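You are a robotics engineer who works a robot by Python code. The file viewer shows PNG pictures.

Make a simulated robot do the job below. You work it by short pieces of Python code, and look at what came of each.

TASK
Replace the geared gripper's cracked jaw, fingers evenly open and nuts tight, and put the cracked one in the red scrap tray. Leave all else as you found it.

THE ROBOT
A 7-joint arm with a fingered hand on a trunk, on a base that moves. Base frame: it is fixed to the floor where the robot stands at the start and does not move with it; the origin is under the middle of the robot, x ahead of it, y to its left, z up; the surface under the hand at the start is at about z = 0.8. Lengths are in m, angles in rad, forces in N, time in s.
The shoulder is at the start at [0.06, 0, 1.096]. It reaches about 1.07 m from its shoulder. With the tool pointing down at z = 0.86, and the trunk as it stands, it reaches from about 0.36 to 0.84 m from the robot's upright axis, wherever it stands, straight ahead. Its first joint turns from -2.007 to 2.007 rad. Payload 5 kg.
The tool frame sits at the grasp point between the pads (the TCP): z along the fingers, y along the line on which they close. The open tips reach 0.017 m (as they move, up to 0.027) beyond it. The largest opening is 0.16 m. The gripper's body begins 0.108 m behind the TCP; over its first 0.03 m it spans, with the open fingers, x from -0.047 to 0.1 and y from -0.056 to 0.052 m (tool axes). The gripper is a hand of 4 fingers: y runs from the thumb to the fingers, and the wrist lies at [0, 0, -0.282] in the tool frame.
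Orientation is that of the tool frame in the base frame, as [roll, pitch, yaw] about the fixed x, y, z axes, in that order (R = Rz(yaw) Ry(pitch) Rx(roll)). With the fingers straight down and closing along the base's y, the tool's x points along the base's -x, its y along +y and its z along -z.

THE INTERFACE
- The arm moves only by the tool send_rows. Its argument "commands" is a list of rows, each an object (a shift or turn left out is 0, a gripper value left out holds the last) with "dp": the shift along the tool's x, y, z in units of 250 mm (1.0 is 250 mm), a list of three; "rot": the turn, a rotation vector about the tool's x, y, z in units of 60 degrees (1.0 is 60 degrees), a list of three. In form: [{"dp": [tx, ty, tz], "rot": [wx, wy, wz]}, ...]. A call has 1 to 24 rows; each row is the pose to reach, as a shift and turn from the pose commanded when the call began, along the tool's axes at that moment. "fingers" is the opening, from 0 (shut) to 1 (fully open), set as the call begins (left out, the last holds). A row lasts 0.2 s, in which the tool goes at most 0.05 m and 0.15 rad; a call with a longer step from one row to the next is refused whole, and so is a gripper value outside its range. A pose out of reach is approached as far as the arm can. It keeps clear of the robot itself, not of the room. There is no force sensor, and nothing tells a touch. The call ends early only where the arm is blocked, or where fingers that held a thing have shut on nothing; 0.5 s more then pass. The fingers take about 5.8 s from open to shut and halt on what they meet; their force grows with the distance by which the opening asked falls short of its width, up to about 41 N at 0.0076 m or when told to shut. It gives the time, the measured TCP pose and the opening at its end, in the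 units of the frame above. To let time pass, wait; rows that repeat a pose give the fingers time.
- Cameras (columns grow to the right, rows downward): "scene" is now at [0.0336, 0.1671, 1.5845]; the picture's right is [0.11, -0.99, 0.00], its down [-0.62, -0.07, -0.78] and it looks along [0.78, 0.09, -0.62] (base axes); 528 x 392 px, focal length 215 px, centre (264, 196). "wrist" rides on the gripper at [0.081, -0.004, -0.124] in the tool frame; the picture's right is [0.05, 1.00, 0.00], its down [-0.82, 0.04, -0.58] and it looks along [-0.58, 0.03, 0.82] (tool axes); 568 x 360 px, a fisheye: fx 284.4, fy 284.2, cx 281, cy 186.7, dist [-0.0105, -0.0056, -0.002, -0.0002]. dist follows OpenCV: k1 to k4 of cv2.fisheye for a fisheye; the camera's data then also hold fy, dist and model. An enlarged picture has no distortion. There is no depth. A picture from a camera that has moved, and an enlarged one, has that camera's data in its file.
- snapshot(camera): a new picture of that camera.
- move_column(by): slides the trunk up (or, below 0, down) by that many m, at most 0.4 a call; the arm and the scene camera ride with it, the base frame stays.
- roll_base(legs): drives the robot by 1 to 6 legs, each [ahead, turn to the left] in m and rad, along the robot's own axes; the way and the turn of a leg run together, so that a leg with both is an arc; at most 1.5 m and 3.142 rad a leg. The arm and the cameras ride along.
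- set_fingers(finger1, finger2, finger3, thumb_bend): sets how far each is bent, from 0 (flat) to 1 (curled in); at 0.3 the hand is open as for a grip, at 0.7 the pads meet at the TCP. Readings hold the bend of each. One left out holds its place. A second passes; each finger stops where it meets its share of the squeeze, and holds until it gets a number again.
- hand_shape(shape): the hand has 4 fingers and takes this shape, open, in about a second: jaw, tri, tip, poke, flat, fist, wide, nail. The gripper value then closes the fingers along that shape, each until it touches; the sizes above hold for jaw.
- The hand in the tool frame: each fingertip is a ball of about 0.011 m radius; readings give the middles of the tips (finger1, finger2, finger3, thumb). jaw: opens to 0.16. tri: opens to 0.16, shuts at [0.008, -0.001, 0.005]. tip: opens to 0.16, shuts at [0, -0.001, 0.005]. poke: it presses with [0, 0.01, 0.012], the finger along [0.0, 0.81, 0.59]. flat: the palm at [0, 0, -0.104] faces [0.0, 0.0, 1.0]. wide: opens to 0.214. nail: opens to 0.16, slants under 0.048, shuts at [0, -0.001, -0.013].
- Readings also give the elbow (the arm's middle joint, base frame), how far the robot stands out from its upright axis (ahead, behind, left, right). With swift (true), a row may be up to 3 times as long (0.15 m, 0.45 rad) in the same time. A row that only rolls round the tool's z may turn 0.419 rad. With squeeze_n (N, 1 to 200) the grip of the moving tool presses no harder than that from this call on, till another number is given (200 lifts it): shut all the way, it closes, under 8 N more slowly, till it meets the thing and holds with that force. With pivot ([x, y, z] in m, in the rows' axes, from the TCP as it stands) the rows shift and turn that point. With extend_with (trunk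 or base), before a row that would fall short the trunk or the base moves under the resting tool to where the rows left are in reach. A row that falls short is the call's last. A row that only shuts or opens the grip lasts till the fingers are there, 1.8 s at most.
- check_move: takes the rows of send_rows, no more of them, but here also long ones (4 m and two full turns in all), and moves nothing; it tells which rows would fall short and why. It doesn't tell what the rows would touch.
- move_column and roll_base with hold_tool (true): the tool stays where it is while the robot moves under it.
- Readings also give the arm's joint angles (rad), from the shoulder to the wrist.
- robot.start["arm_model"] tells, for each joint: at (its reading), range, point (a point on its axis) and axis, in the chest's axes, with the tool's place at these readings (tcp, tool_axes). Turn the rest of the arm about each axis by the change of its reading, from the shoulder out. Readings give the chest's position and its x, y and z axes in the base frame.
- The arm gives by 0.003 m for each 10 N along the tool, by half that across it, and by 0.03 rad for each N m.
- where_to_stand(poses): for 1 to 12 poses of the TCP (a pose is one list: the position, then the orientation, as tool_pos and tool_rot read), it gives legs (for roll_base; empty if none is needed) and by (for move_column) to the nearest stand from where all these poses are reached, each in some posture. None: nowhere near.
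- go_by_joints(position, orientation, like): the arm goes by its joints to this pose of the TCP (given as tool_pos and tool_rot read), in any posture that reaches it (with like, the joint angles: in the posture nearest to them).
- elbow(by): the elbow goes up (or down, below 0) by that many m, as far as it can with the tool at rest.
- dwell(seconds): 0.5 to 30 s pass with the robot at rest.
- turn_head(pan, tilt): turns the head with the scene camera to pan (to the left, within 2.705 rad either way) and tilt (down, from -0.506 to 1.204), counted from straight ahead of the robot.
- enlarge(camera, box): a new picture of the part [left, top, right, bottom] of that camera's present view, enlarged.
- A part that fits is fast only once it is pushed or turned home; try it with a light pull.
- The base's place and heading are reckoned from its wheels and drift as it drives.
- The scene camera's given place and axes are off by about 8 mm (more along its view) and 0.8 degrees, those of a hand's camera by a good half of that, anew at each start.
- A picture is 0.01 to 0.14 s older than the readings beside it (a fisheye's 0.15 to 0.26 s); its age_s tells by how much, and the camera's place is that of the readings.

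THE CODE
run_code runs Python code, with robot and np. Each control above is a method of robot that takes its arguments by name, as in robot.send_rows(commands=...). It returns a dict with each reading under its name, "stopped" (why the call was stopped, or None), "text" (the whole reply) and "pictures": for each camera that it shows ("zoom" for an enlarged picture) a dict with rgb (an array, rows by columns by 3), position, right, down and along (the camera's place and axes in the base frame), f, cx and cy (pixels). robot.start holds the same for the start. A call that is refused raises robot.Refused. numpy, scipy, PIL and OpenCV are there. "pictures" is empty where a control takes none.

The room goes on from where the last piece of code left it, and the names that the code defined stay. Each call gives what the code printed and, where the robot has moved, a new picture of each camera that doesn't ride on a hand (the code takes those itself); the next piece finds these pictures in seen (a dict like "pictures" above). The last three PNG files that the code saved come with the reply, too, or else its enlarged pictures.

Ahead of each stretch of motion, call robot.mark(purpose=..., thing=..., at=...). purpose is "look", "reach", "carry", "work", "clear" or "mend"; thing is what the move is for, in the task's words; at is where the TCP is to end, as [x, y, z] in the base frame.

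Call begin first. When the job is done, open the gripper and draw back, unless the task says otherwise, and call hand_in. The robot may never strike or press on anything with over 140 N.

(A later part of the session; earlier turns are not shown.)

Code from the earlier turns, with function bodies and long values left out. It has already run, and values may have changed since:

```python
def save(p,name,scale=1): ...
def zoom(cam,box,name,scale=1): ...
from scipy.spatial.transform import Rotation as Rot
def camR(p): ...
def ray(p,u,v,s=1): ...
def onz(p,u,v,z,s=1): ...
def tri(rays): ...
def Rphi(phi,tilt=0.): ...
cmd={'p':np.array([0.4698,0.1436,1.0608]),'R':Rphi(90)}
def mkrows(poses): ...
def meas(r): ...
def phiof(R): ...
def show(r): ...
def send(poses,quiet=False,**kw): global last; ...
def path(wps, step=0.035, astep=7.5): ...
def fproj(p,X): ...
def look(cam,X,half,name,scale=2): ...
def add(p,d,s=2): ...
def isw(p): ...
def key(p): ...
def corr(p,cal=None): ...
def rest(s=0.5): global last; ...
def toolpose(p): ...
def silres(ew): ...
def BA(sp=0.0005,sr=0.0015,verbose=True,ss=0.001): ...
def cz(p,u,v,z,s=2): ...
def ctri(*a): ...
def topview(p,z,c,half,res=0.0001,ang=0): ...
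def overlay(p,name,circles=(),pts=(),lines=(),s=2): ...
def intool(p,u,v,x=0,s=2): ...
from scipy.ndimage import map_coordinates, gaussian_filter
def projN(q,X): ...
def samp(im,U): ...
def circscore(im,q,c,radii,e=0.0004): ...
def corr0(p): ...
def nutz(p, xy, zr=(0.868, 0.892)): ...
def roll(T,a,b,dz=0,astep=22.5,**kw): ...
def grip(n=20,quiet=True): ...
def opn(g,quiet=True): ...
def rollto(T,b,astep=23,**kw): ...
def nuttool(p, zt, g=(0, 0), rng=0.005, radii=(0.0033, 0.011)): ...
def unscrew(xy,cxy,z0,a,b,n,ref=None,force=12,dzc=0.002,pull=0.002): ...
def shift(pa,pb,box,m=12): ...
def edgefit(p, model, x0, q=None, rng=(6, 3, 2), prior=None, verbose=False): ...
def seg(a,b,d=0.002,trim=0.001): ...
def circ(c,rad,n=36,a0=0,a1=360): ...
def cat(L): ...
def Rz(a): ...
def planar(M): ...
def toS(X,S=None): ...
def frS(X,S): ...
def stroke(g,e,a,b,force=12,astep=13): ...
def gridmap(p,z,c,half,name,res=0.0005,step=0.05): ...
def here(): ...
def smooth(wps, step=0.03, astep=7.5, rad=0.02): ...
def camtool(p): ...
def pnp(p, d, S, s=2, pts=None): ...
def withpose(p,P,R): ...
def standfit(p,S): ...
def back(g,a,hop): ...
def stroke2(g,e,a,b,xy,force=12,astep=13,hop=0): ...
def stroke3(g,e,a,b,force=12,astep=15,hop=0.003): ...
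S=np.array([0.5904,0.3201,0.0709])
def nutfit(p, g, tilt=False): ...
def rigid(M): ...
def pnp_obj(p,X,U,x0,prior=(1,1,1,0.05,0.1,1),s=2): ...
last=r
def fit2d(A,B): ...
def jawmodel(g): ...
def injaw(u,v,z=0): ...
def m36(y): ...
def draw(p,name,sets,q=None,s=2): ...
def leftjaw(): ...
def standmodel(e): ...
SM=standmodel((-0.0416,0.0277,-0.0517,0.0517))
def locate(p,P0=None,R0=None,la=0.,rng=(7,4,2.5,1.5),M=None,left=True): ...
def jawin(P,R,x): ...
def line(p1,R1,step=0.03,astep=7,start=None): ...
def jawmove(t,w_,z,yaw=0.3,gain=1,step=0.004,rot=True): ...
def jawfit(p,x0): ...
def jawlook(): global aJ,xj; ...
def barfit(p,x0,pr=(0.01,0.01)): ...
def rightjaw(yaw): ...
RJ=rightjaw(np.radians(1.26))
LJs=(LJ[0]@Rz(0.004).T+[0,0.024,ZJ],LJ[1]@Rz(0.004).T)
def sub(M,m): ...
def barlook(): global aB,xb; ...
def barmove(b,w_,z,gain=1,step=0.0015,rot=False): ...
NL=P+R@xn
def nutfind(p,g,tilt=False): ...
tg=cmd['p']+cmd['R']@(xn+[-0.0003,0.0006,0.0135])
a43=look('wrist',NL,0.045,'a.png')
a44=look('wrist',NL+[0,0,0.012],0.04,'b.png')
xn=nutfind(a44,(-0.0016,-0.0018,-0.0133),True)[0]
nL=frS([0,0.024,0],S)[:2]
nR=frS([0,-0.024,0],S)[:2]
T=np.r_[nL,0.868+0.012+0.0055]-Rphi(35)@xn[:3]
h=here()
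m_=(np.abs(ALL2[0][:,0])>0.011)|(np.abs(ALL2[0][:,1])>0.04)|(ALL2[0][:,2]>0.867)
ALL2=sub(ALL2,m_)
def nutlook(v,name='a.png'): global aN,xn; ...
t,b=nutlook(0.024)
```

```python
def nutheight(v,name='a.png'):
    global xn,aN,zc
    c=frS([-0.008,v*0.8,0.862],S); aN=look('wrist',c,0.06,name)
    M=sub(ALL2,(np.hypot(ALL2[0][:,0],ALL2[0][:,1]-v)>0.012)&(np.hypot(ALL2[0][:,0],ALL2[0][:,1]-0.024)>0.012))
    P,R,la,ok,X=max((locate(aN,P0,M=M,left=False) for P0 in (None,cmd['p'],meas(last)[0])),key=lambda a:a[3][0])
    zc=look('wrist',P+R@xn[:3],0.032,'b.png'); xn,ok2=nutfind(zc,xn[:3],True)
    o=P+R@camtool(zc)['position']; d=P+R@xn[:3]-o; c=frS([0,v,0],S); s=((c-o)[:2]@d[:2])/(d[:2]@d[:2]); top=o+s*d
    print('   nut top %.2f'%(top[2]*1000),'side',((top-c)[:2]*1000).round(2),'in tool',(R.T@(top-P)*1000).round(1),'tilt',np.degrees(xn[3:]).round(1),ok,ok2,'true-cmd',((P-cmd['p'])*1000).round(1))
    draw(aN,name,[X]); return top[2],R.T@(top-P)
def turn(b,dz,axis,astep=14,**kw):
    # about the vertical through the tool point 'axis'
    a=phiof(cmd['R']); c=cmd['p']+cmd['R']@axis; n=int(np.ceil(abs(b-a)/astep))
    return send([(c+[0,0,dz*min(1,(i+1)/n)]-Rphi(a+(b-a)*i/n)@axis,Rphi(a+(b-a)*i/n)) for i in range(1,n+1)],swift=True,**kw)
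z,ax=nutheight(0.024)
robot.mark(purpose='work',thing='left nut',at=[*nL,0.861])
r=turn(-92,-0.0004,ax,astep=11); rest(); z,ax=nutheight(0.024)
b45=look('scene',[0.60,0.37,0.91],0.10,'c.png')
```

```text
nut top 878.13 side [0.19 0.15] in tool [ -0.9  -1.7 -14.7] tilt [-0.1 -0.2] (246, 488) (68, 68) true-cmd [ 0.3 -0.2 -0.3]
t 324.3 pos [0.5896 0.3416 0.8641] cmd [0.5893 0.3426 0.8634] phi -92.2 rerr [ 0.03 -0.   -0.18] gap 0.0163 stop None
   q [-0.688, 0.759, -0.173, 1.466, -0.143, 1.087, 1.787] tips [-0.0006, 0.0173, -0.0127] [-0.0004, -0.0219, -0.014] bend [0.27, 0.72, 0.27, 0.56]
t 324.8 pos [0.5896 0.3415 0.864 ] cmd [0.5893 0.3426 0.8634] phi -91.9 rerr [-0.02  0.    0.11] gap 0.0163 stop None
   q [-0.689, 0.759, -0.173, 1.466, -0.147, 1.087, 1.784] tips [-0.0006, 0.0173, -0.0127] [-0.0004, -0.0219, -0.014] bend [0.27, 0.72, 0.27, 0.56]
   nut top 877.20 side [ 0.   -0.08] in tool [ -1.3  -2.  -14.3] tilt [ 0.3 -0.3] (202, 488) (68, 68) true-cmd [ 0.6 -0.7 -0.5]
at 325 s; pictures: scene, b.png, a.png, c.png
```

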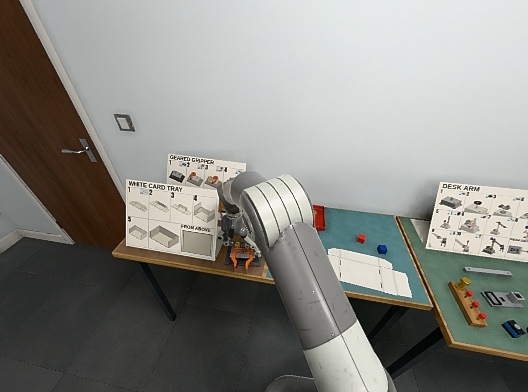

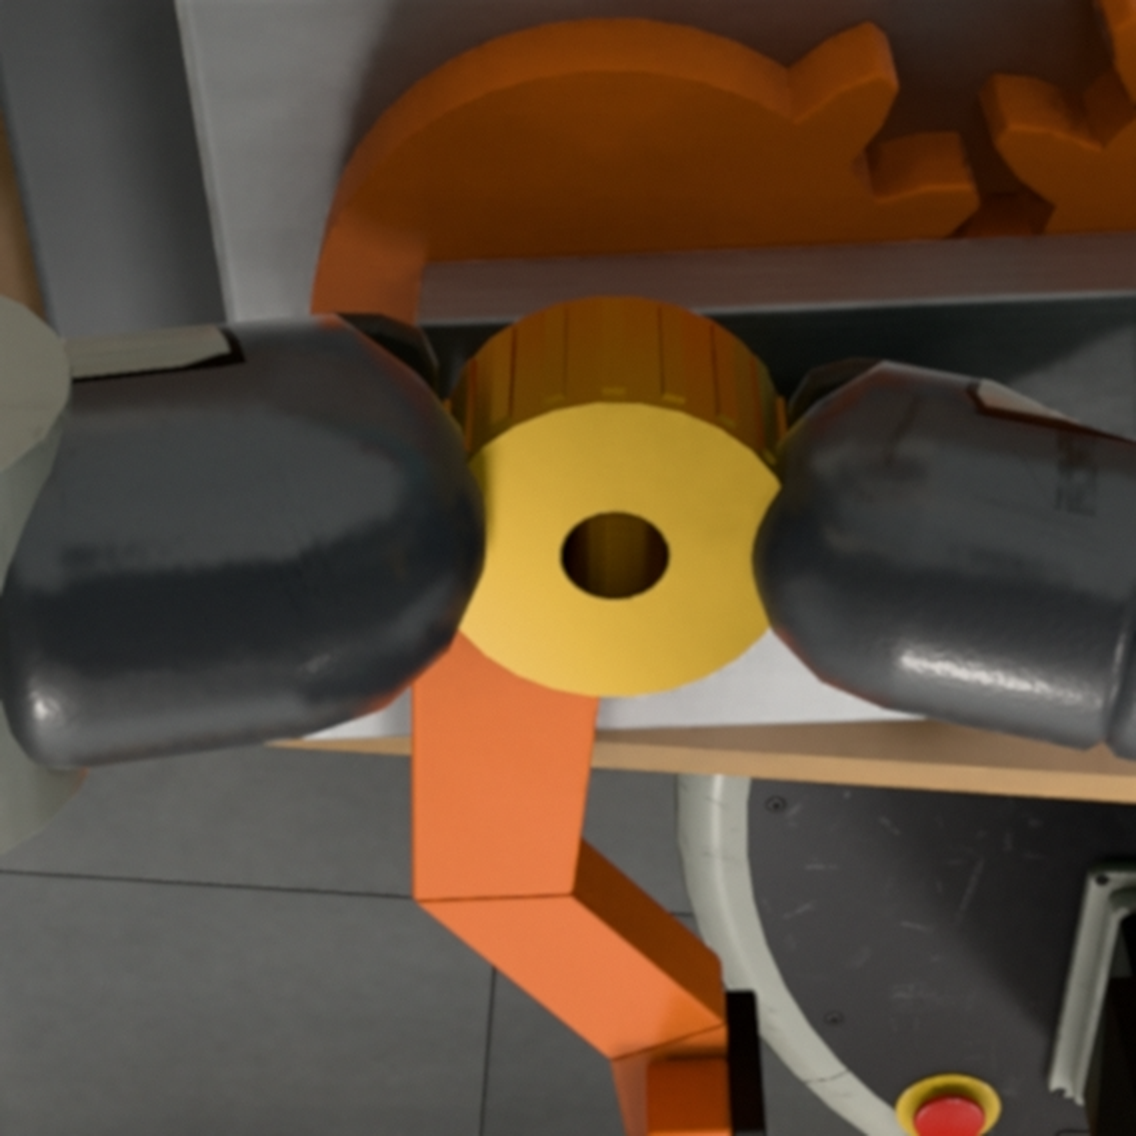

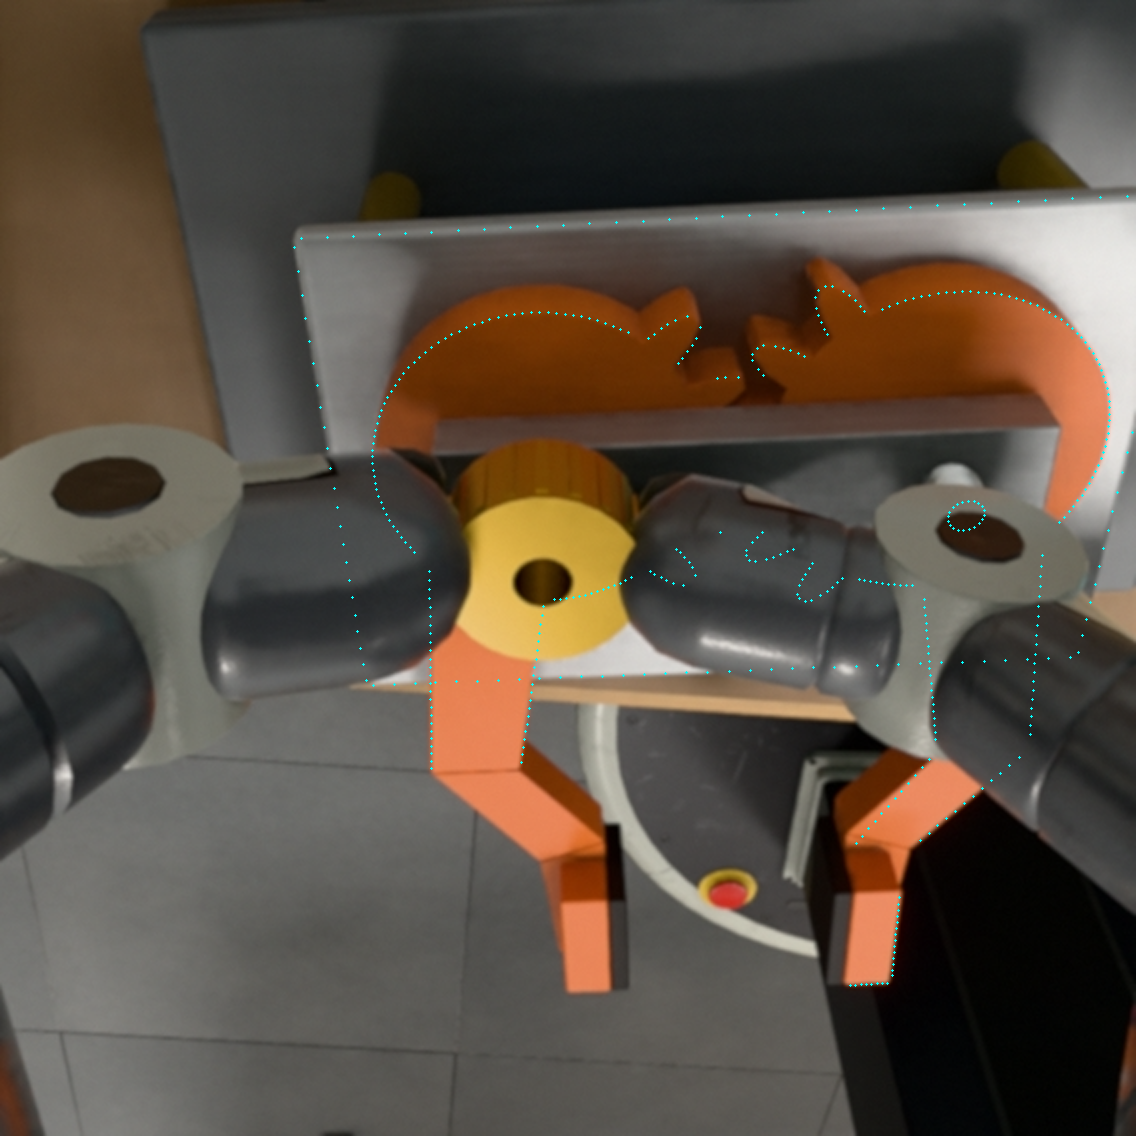

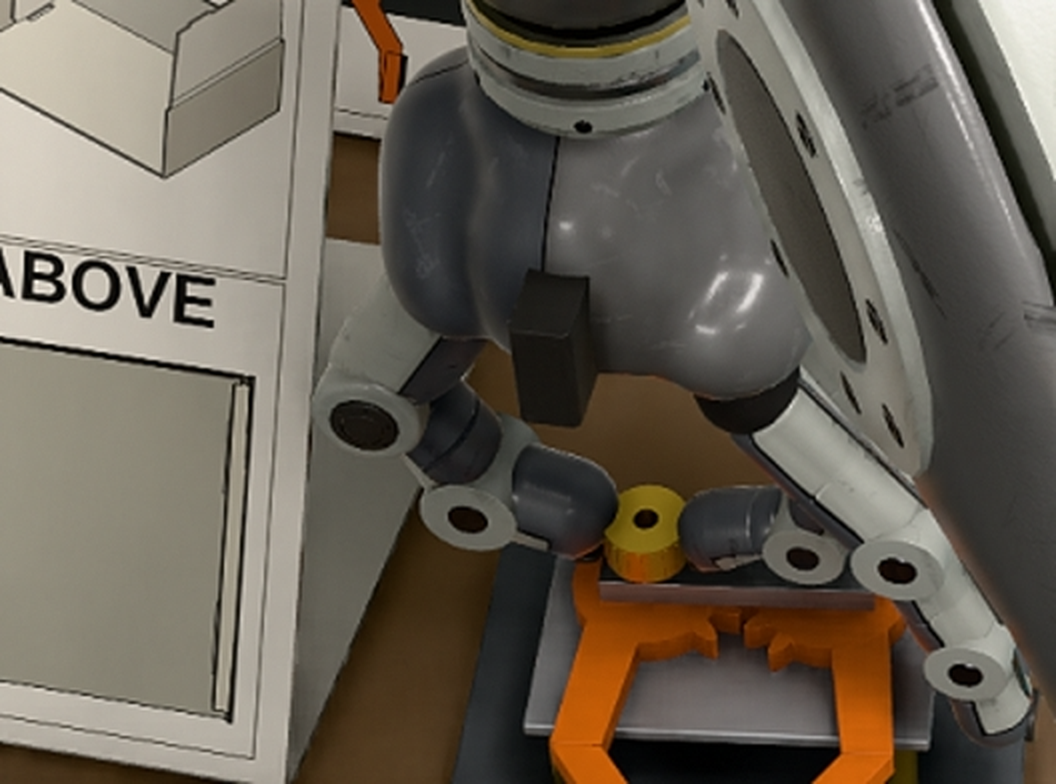

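```python
print(cmd, phiof(cmd['R']))
print(last['text'] if isinstance(last,dict) and 'text' in last else last)
p=zoom('scene',[224,238,266,270],'a.png')
r=robot.snapshot(camera='wrist')
from PIL import Image
Image.fromarray(r['pictures']['wrist']['rgb']).resize((1136,720)).save('b.png')
```

```text
{'p': array([0.5893, 0.3426, 0.8634]), 'R': array([[ 0.9994, -0.0349,  0.    ],
       [-0.0349, -0.9994,  0.    ],
       [ 0.    ,  0.    , -1.    ]])} -92.0
time: 324.8
tool_pos: [0.5896, 0.3415, 0.864]
tool_rot: [-3.142, 0.0, -0.033]
finger_gap: 0.0163
shape: nail
bend: [0.27, 0.72, 0.27, 0.56]
fingertips: [[0.0299, 0.0951, 0.0042], [-0.0006, 0.0173, -0.0127], [-0.0295, 0.0949, 0.0039], [-0.0004, -0.0219, -0.014]]
joint angles: [-0.689, 0.759, -0.173, 1.466, -0.147, 1.087, 1.784]
elbow: [0.2917, 0.1838, 1.3491]
trunk travel left (down, up): [-0.705, 0.285]
robot x, y, heading: [-0.001, 0.0, 0.002]
stands out: [0.697, 0.302, 0.431, 0.345]
chest position: [0.0009, 0.001, 1.0961]
chest axes: [[1.0, 0.0001, 0.0], [-0.0001, 1.0, -0.0003], [0.0, 0.0003, 1.0]]
head pan, tilt: [0.112, 0.672]
at 325 s; pictures: a.png, b.png
```

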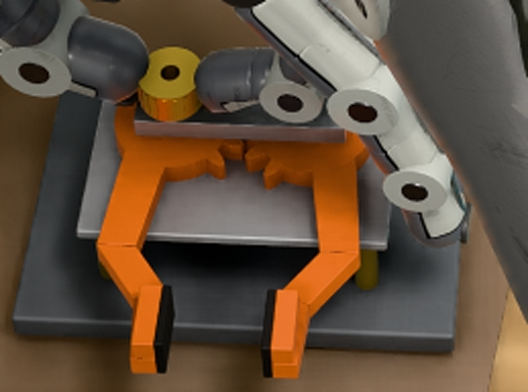

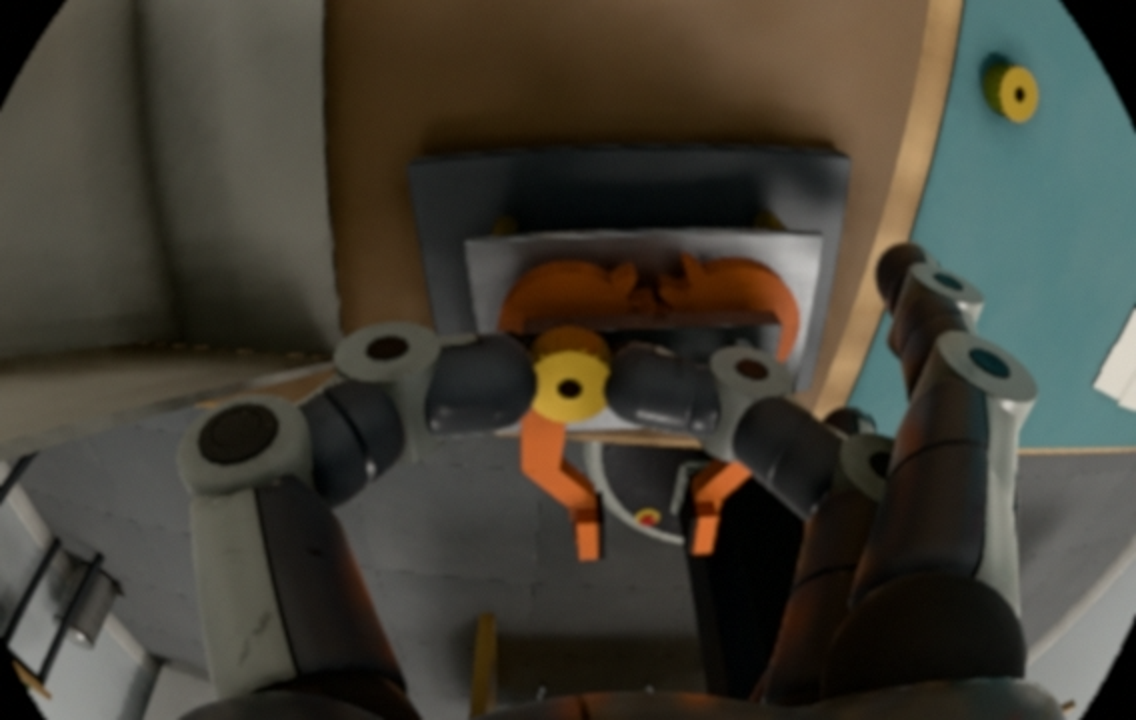

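```python
print('before',nutz(zoom('scene',[224,238,266,270],'a.png'),nL))
PIN=np.array([-0.0005,-0.002,0])
def tcp_at(n,z,phi): return np.r_[n[:2],z]-Rphi(phi)@PIN
def back2(n,z,a,hop):
    h=here(); k=int(np.ceil(abs(a-h[3])/21)); c0=cmd['p']+cmd['R']@PIN; c1=np.r_[n[:2],z]; out=[]
    for t in np.arange(1,k+1)/k:
        R=Rphi(h[3]*(1-t)+a*t); out.append((c0*(1-t)+c1*t+[0,0,hop*min(1,2*np.sin(np.pi*t))]-R@PIN,R))
    return send(out,quiet=True,swift=True)
TURNED={'L':127,'R':0}
def stroke4(side,z,a,b,force=10,astep=15,hop=0.003):
    n=nL if side=='L' else nR
    if last['finger_gap']<0.025: opn(0.029)
    r=back2(n,z,a,hop); assert not r['stopped']
    r0=grip(force); g=cmd['p'].copy()
    assert r0['finger_gap']>0.012, r0['text']
    r=turn(b,(b-a)/360*0.001,PIN,astep=astep,quiet=True); TURNED[side]+=a-b
    print('t',r['time'],'grip',((meas(r0)[0]-g)*1000).round(1),r0['finger_gap'],'end',((meas(r)[0]-cmd['p'])*1000).round(1),'gap',r['finger_gap'],'turned',TURNED[side],'tips',r['fingertips'][1],r['fingertips'][3])
    assert not r['stopped'] and r['finger_gap']>0.011
    return r
robot.mark(purpose='work',thing='left nut',at=[float(nL[0]),float(nL[1]),0.8635])
for k in range(2):
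    stroke4('L',0.8640-0.0003*k,35,-92,force=8)
    p=zoom('scene',[224,238,266,270],'ab'[k]+'.png'); print(nutz(p,nL))
print(standfit(p,S))
```

```text
before [18.1423  0.8774  0.    ]
t 331.8 grip [ 0.5 -1.1  0.1] 0.0166 end [-0.5  0.5  0.1] gap 0.0151 turned 254 tips [-0.0006, 0.0155, -0.0121] [0.0004, -0.0231, -0.0139]
[17.9363  0.8771  0.    ]
t 338.9 grip [ 0.4 -0.4 -1.9] 0.0182 end [ 0.9  0.4 -0.3] gap 0.0163 turned 381 tips [0.0001, 0.0168, -0.0122] [-0.0001, -0.0219, -0.0135]
[18.4764  0.8767  0.    ]
(array([0.5899, 0.3202, 0.0741]), (99, 291))
at 339 s; pictures: scene, a.png, b.png
```

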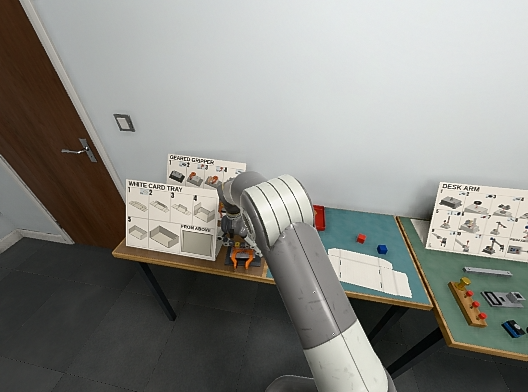

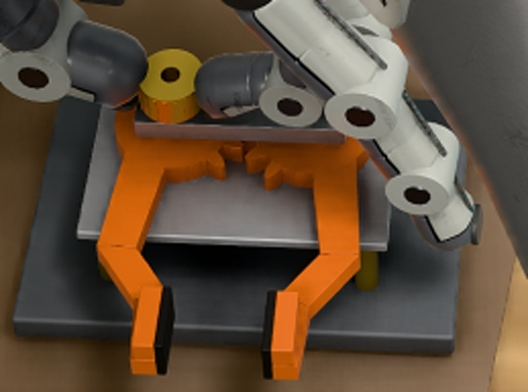

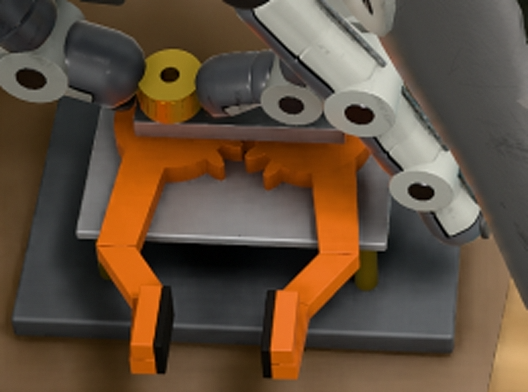

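```python
for k in range(5):
    stroke4('L',[0.8636,0.8634,0.8633,0.8632,0.8632][k],35,-92,force=10)
    p=zoom('scene',[224,238,266,270],'ab'[k%2]+'.png'); h=nutz(p,nL); s=standfit(p,S); print(h,s)
    assert np.linalg.norm(s[0][:2]-S[:2])<0.002 and abs(s[0][2]-S[2])<0.03
```

```text
t 346.0 grip [ 0.4 -0.8 -0.7] 0.0174 end [-0.9 -0.2 -2. ] gap 0.0163 turned 508 tips [0.0002, 0.0176, -0.0124] [-0.0004, -0.0234, -0.0141]
[17.9724  0.8766 -0.0002] (array([0.5907, 0.32  , 0.0711]), (109, 291))
t 353.1 grip [ 0.3  0.7 -1.8] 0.016 end [ 1.7  0.7 -0.6] gap 0.0142 turned 635 tips [0.0002, 0.016, -0.0119] [0.0007, -0.0234, -0.0136]
[17.8622  0.8761  0.    ] (array([0.5903, 0.3201, 0.0711]), (107, 291))
t 360.4 grip [-0.2 -1.2 -0.2] 0.0154 end [ 0.7 -0.4 -0.3] gap 0.015 turned 762 tips [-0.0002, 0.0165, -0.0123] [-0.0009, -0.0219, -0.0134]
[17.5244  0.8758  0.    ] (array([0.5901, 0.3202, 0.0732]), (107, 291))
t 367.7 grip [0.2 0.5 0.2] 0.0167 end [ 2.5  0.3 -0.4] gap 0.0152 turned 889 tips [-0.0001, 0.0161, -0.0121] [-0.0001, -0.0226, -0.014]
[17.6496  0.8753  0.    ] (array([0.59  , 0.3202, 0.0738]), (119, 291))
t 374.7 grip [-1.2 -0.2 -0.3] 0.017 end [ 1. -0. -1.] gap 0.0159 turned 1016 tips [0.0, 0.0167, -0.0117] [-0.0002, -0.0223, -0.014]
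[17.2669  0.8749  0.0002] (array([0.5894, 0.3203, 0.0718]), (98, 291))
at 375 s; pictures: scene, b.png, a.png
```

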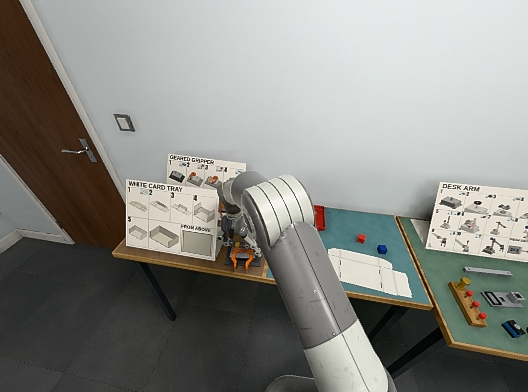

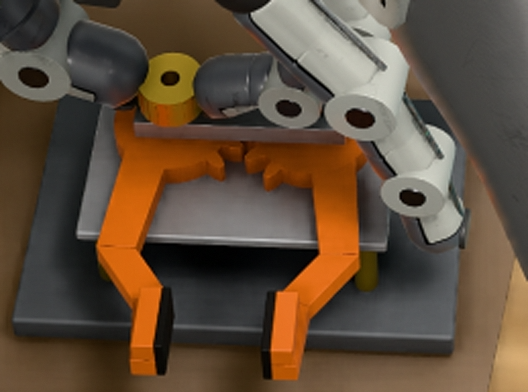

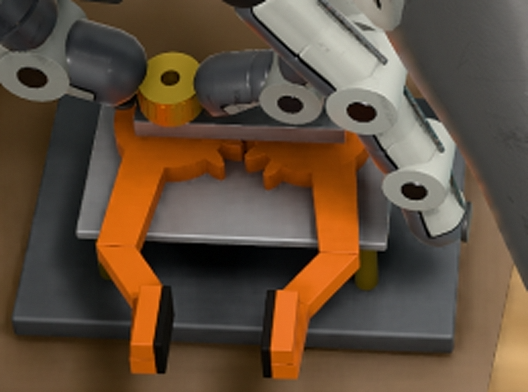

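```python
for k in range(2):
    stroke4('L',0.8630,35,-92,force=10)
    p=zoom('scene',[224,238,266,270],'ab'[k%2]+'.png'); h=nutz(p,nL); s=standfit(p,S); print(h,s)
    assert np.linalg.norm(s[0][:2]-S[:2])<0.002 and abs(s[0][2]-S[2])<0.03
zc=look('wrist',np.r_[nL,0.869],0.03,'c.png')
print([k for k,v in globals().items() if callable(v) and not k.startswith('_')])
```

```text
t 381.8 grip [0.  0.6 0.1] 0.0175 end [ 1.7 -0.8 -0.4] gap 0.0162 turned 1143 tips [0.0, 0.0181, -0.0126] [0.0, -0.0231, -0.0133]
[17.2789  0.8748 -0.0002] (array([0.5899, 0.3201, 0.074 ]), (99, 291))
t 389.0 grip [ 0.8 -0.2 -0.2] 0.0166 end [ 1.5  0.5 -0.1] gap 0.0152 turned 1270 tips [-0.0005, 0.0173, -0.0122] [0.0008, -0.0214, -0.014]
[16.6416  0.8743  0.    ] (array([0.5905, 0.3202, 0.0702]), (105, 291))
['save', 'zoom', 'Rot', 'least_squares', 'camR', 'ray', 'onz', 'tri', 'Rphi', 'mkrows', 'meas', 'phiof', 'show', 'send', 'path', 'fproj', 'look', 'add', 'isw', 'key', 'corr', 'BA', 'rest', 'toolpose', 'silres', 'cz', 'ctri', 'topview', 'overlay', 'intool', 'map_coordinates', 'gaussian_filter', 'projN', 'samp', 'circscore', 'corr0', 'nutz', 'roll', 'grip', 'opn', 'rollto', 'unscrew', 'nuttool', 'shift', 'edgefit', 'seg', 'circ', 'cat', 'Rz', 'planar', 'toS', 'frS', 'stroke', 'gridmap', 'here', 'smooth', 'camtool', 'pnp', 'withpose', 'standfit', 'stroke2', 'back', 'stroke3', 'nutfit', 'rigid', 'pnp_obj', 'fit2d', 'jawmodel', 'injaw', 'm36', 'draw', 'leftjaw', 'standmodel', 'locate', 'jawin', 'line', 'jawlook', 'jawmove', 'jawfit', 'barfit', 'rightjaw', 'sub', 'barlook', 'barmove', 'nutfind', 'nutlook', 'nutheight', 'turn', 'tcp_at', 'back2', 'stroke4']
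at 389 s; pictures: scene, a.png, b.png, c.png
```

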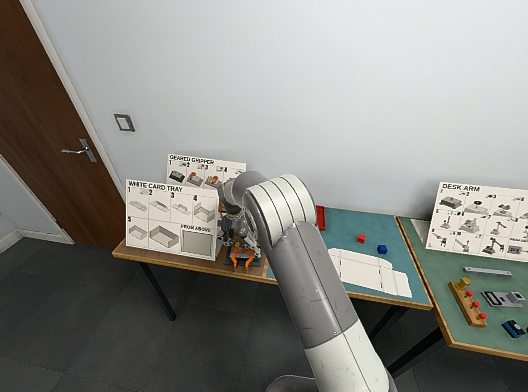

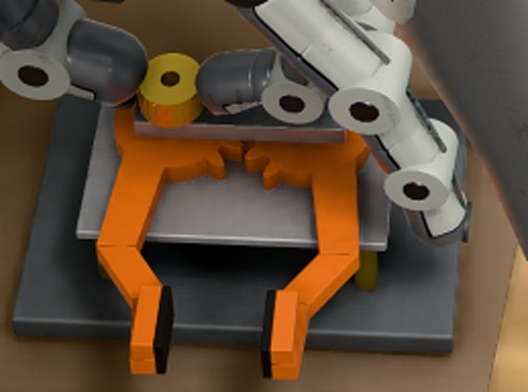

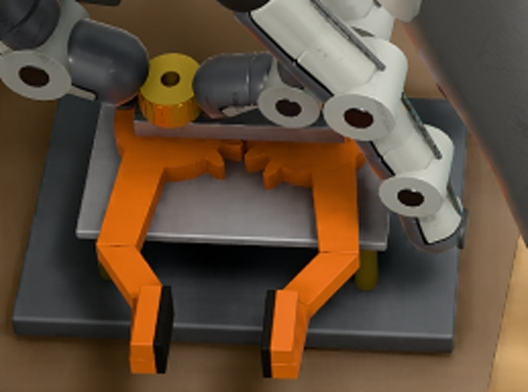

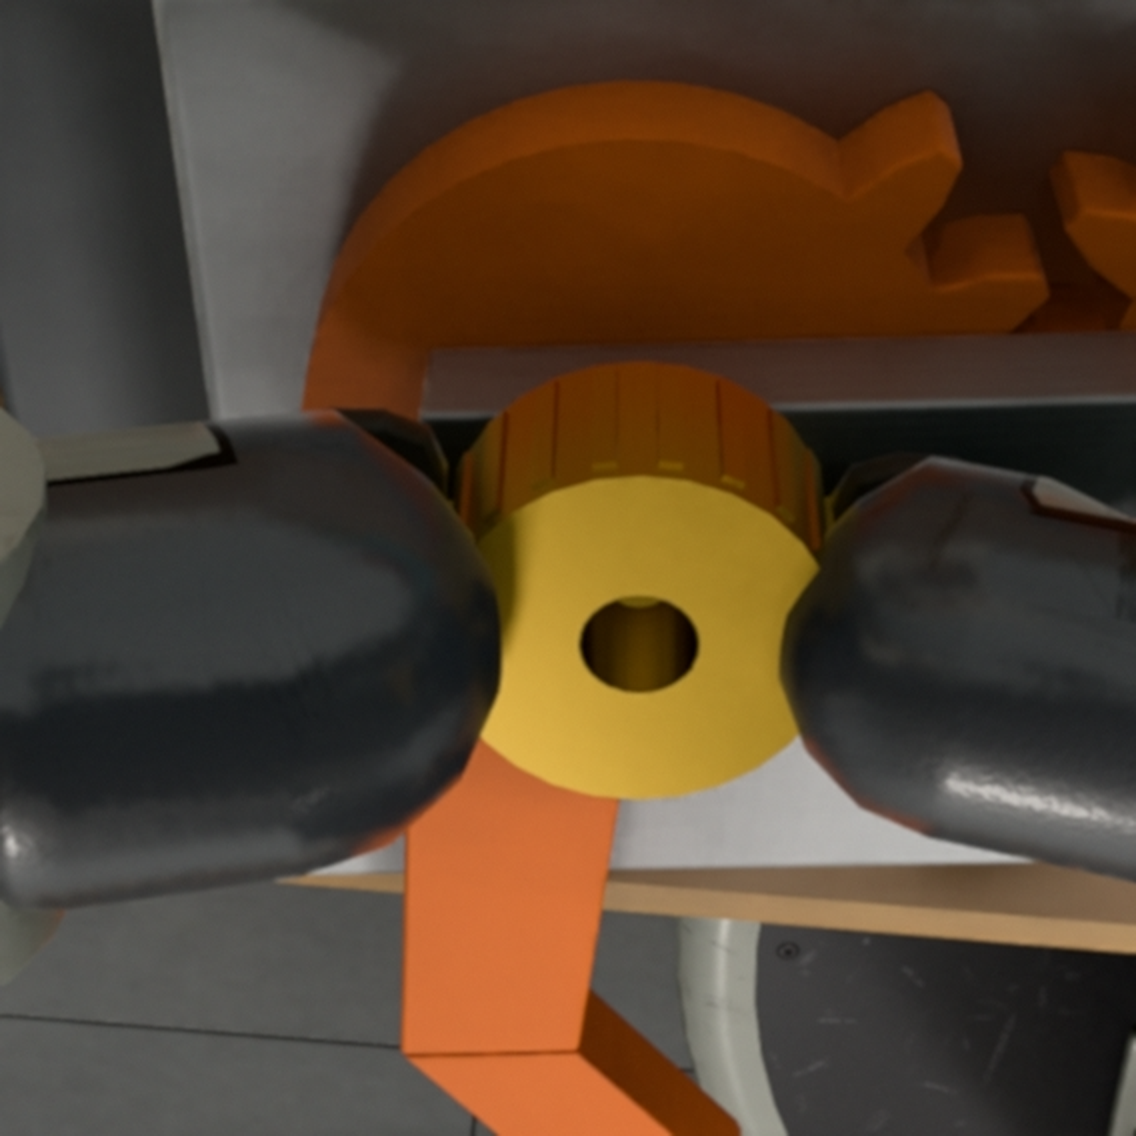

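```python
def knurl(n,ztop,name='c.png'):
    zc=look('wrist',np.r_[n[:2],ztop-0.004],0.03,name); P,R=toolpose(zc)
    x,ok=nutfind(zc,R.T@(np.r_[n[:2],ztop]-P)); q=camtool(zc); im=np.asarray(zc['rgb']).astype(float)
    th=np.radians(np.arange(-54,54,0.5)); best=None
    for d in np.arange(0.0005,0.0021,0.0001):
        X=x[:3]+np.c_[0.0112*np.cos(th),0.0112*np.sin(th),np.full(len(th),d)]
        u=projN(q,X); g=map_coordinates(im[...,1],[u[:,1],u[:,0]],order=1); g=g-gaussian_filter(g,18)
        c=(g*np.hanning(len(th))*np.exp(20j*th)).sum()/len(th)
        if best is None or abs(c)>best[0]: best=(abs(c),np.degrees(np.angle(c))/20,d)
    ph=phiof(meas(last)[1])
    print('   knurl in tool %.1f'%(best[1]%18),'in base %.1f'%((ph-best[1])%18),'phi %.1f'%ph,'amp %.2f'%best[0],'d',round(best[2],4),'nut',(x[:3]*1000).round(1),ok)
    return best[1]%18,(ph-best[1])%18
knurl(nL,0.8744)
```

```text
   knurl in tool 4.7 in base 10.9 phi -92.4 amp 2.49 d 0.001 nut [ -0.9  -1.8 -11.8] (67, 68)
at 389 s; pictures: c.png
```

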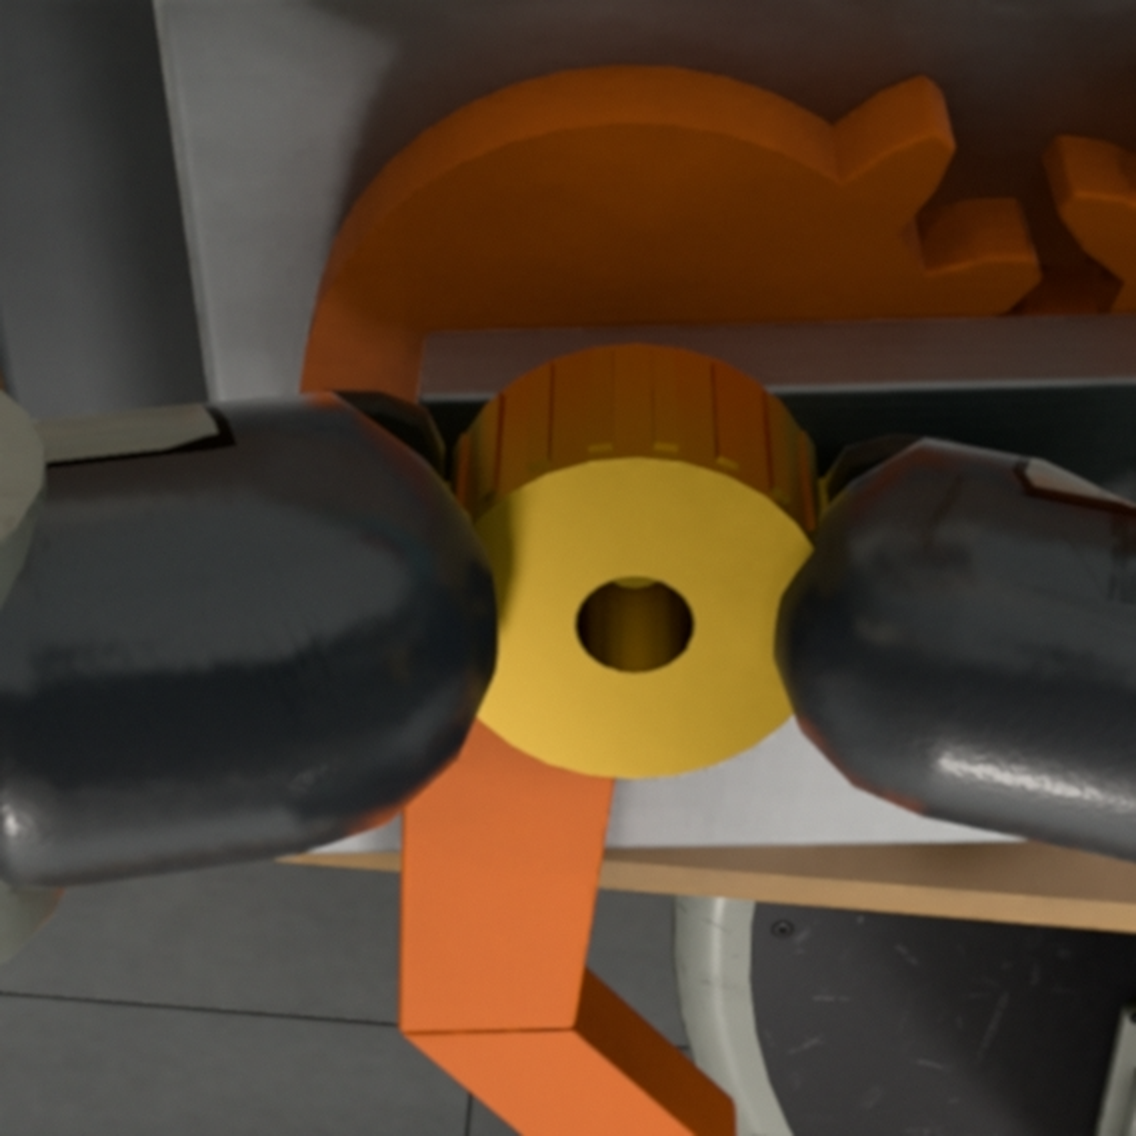

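```python
def stroke5(side,z,a,b,ztop,force=10,astep=15,hop=0.003,dz=None):
    n=nL if side=='L' else nR
    if last['finger_gap']<0.025: opn(0.029)
    r=back2(n,z,a,hop); assert not r['stopped']
    r0=grip(force); g=cmd['p'].copy()
    assert r0['finger_gap']>0.012, r0['text']
    knurl(n,ztop,'b.png')
    r=turn(b,(b-a)/360*0.001 if dz is None else dz,PIN,astep=astep,quiet=True); TURNED[side]+=a-b
    print('t',r['time'],'grip',((meas(r0)[0]-g)*1000).round(1),r0['finger_gap'],'end',((meas(r)[0]-cmd['p'])*1000).round(1),'gap',r['finger_gap'],'turned',TURNED[side],'tips',r['fingertips'][1],r['fingertips'][3],r['stopped'])
    p=zoom('scene',[224,238,266,270],'a.png'); h=nutz(p,n); s=standfit(p,S); print(h,s)
    knurl(n,ztop,'c.png')
    return r
stroke5('L',0.8630,35,-92,0.8742,force=10)
```

```text
knurl in tool 6.8 in base 10.1 phi 34.8 amp 1.79 d 0.0012 nut [ -0.8  -2.  -12. ] (67, 68)
t 396.2 grip [-0.4 -0.2 -0.5] 0.0153 end [-0.3 -0.3 -0.7] gap 0.0149 turned 1397 tips [-0.0005, 0.0158, -0.0121] [0.0002, -0.0225, -0.0143] None
[16.9017  0.8741 -0.0002] (array([0.5915, 0.3202, 0.0722]), (112, 291))
   knurl in tool 6.7 in base 9.0 phi -92.3 amp 2.01 d 0.0011 nut [ -0.5  -2.1 -11.4] (66, 68)
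at 396 s; pictures: scene, b.png, a.png, c.png
```

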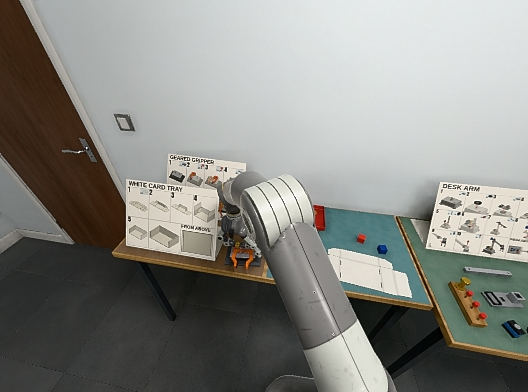

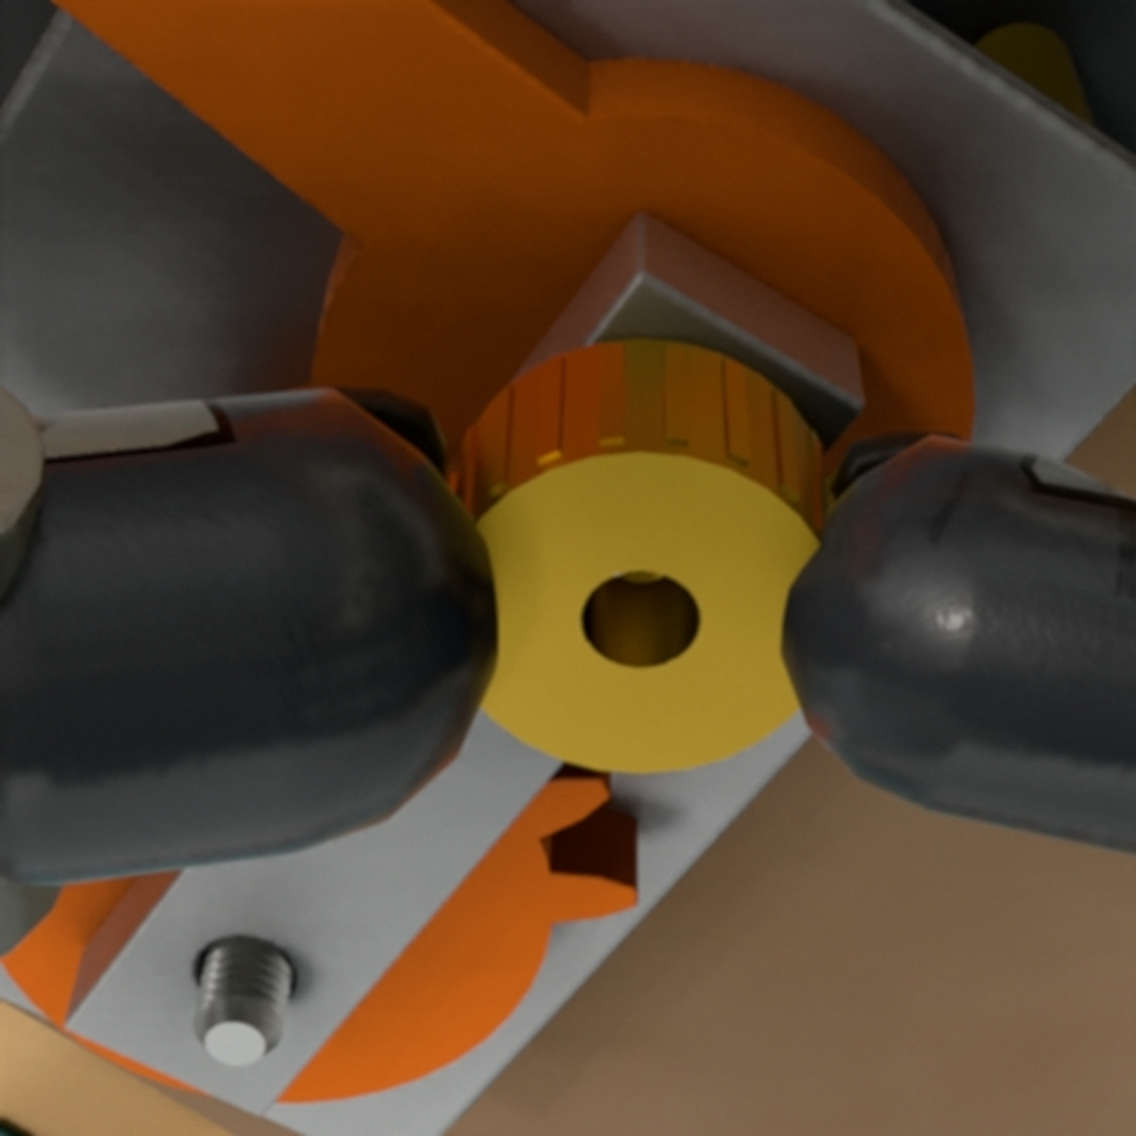

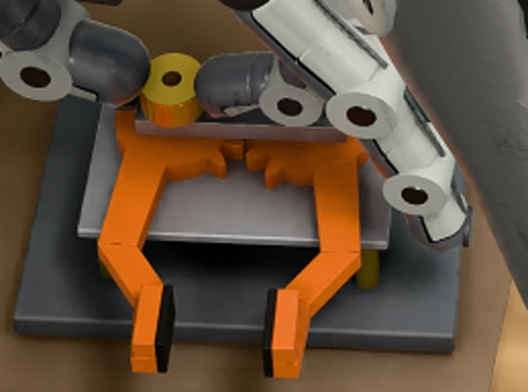

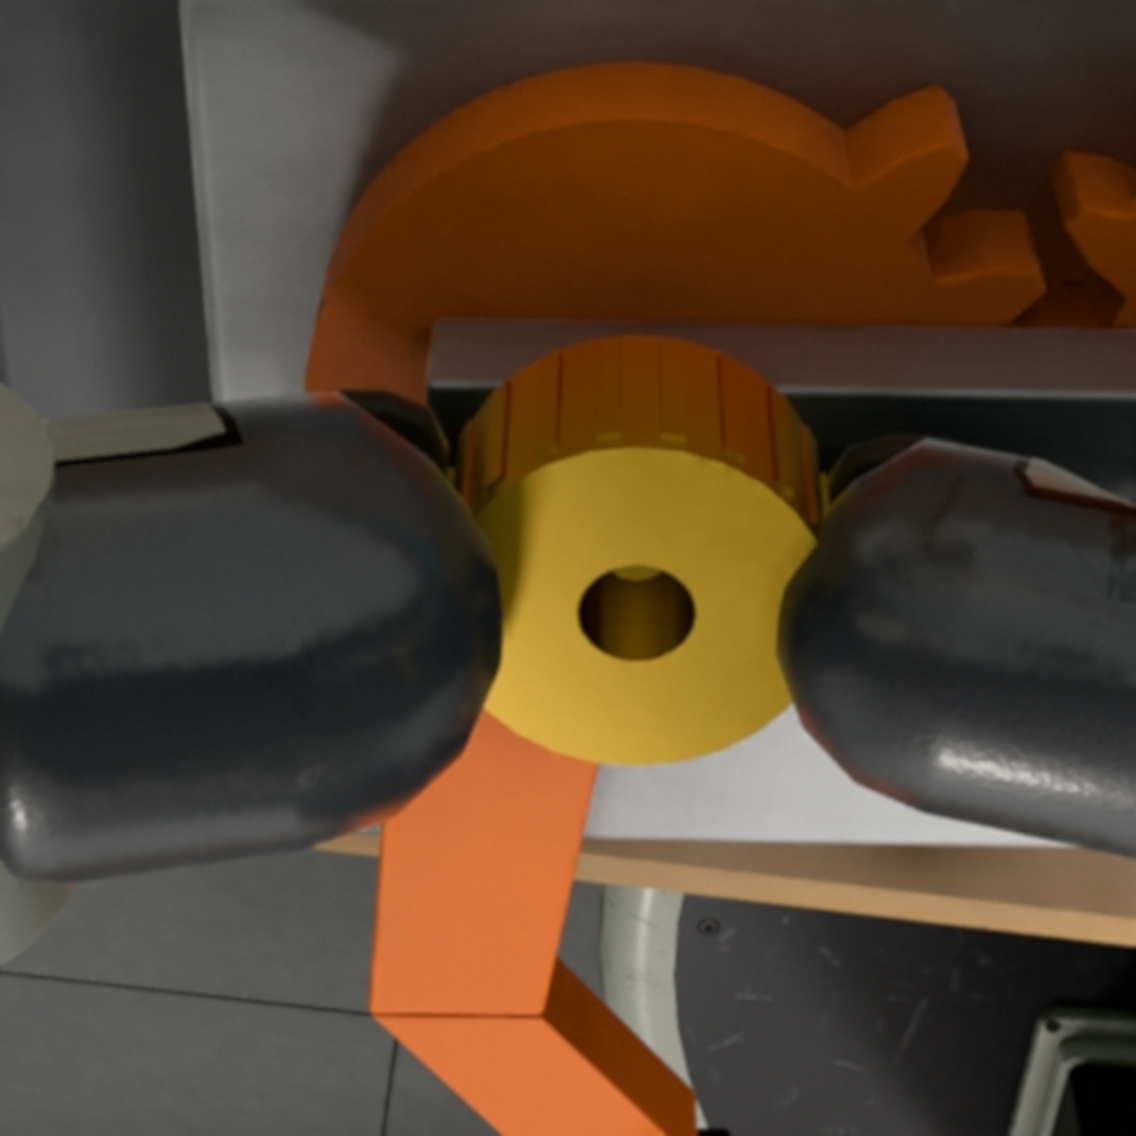

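```python
def tighten(side,z,a,bs,force=20,ztop=0.8739):
    n=nL if side=='L' else nR
    if a is not None:
        if last['finger_gap']<0.025: opn(0.029)
        r=back2(n,z,a,0.004); assert not r['stopped']
        r0=grip(force); print('grip',r0['finger_gap'],((meas(r0)[0]-cmd['p'])*1000).round(1),r0['fingertips'])
        assert r0['finger_gap']>0.011
    k0=knurl(n,ztop,'b.png')[0]
    for b in bs:
        a=phiof(cmd['R']); r=turn(b,0,PIN,astep=9,quiet=True); TURNED[side]+=a-b
        p=zoom('scene',[224,238,266,270],'a.png'); s=standfit(p,S)
        print('t',r['time'],'to',b,'gap',r['finger_gap'],'turned',round(TURNED[side]),'tips',r['fingertips'][1],r['fingertips'][3],r['stopped'],s)
        k=knurl(n,ztop,'c.png')[0]; slip=(k0-k+3)%18-3; k0=k; print('   slip %.1f'%slip)
        if r['stopped'] or slip>3 or abs(s[0][2]-S[2])>0.03: break
    print(nutz(p,n))
tighten('L',0.8610,35,[9,-17,-43])
```

```text
grip 0.015 [ 1.6 -0.6  1.2] [[0.0304, 0.111, -0.004], [-0.0006, 0.0172, -0.012], [-0.0297, 0.1089, -0.0026], [0.0005, -0.0222, -0.0143]]
   knurl in tool 11.9 in base 5.1 phi 35.0 amp 1.54 d 0.001 nut [ -0.9  -2.  -12.8] (67, 68)
t 402.0 to 9 gap 0.0143 turned 1423 tips [-0.0008, 0.016, -0.0124] [0.0005, -0.022, -0.015] None (array([0.5903, 0.3202, 0.0664]), (139, 291))
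   knurl in tool 13.4 in base 13.2 phi 8.7 amp 0.37 d 0.0015 nut [ -0.8  -2.  -12.5] (68, 68)
   slip -1.6
t 402.9 to -17 gap 0.0143 turned 1449 tips [-0.0008, 0.016, -0.0124] [0.0005, -0.022, -0.015] None (array([0.5904, 0.32  , 0.0645]), (114, 291))
   knurl in tool 12.0 in base 6.9 phi -17.1 amp 1.43 d 0.0011 nut [ -0.6  -1.9 -12.9] (67, 68)
   slip 1.5
t 403.8 to -43 gap 0.0143 turned 1475 tips [-0.0008, 0.016, -0.0124] [0.0005, -0.022, -0.015] None (array([0.5903, 0.32  , 0.0673]), (138, 291))
   knurl in tool 11.3 in base 17.6 phi -43.1 amp 1.16 d 0.001 nut [ -0.7  -1.9 -12.9] (68, 68)
   slip 0.7
[15.2616  0.8737  0.    ]
at 404 s; pictures: scene, b.png, a.png, c.png
```

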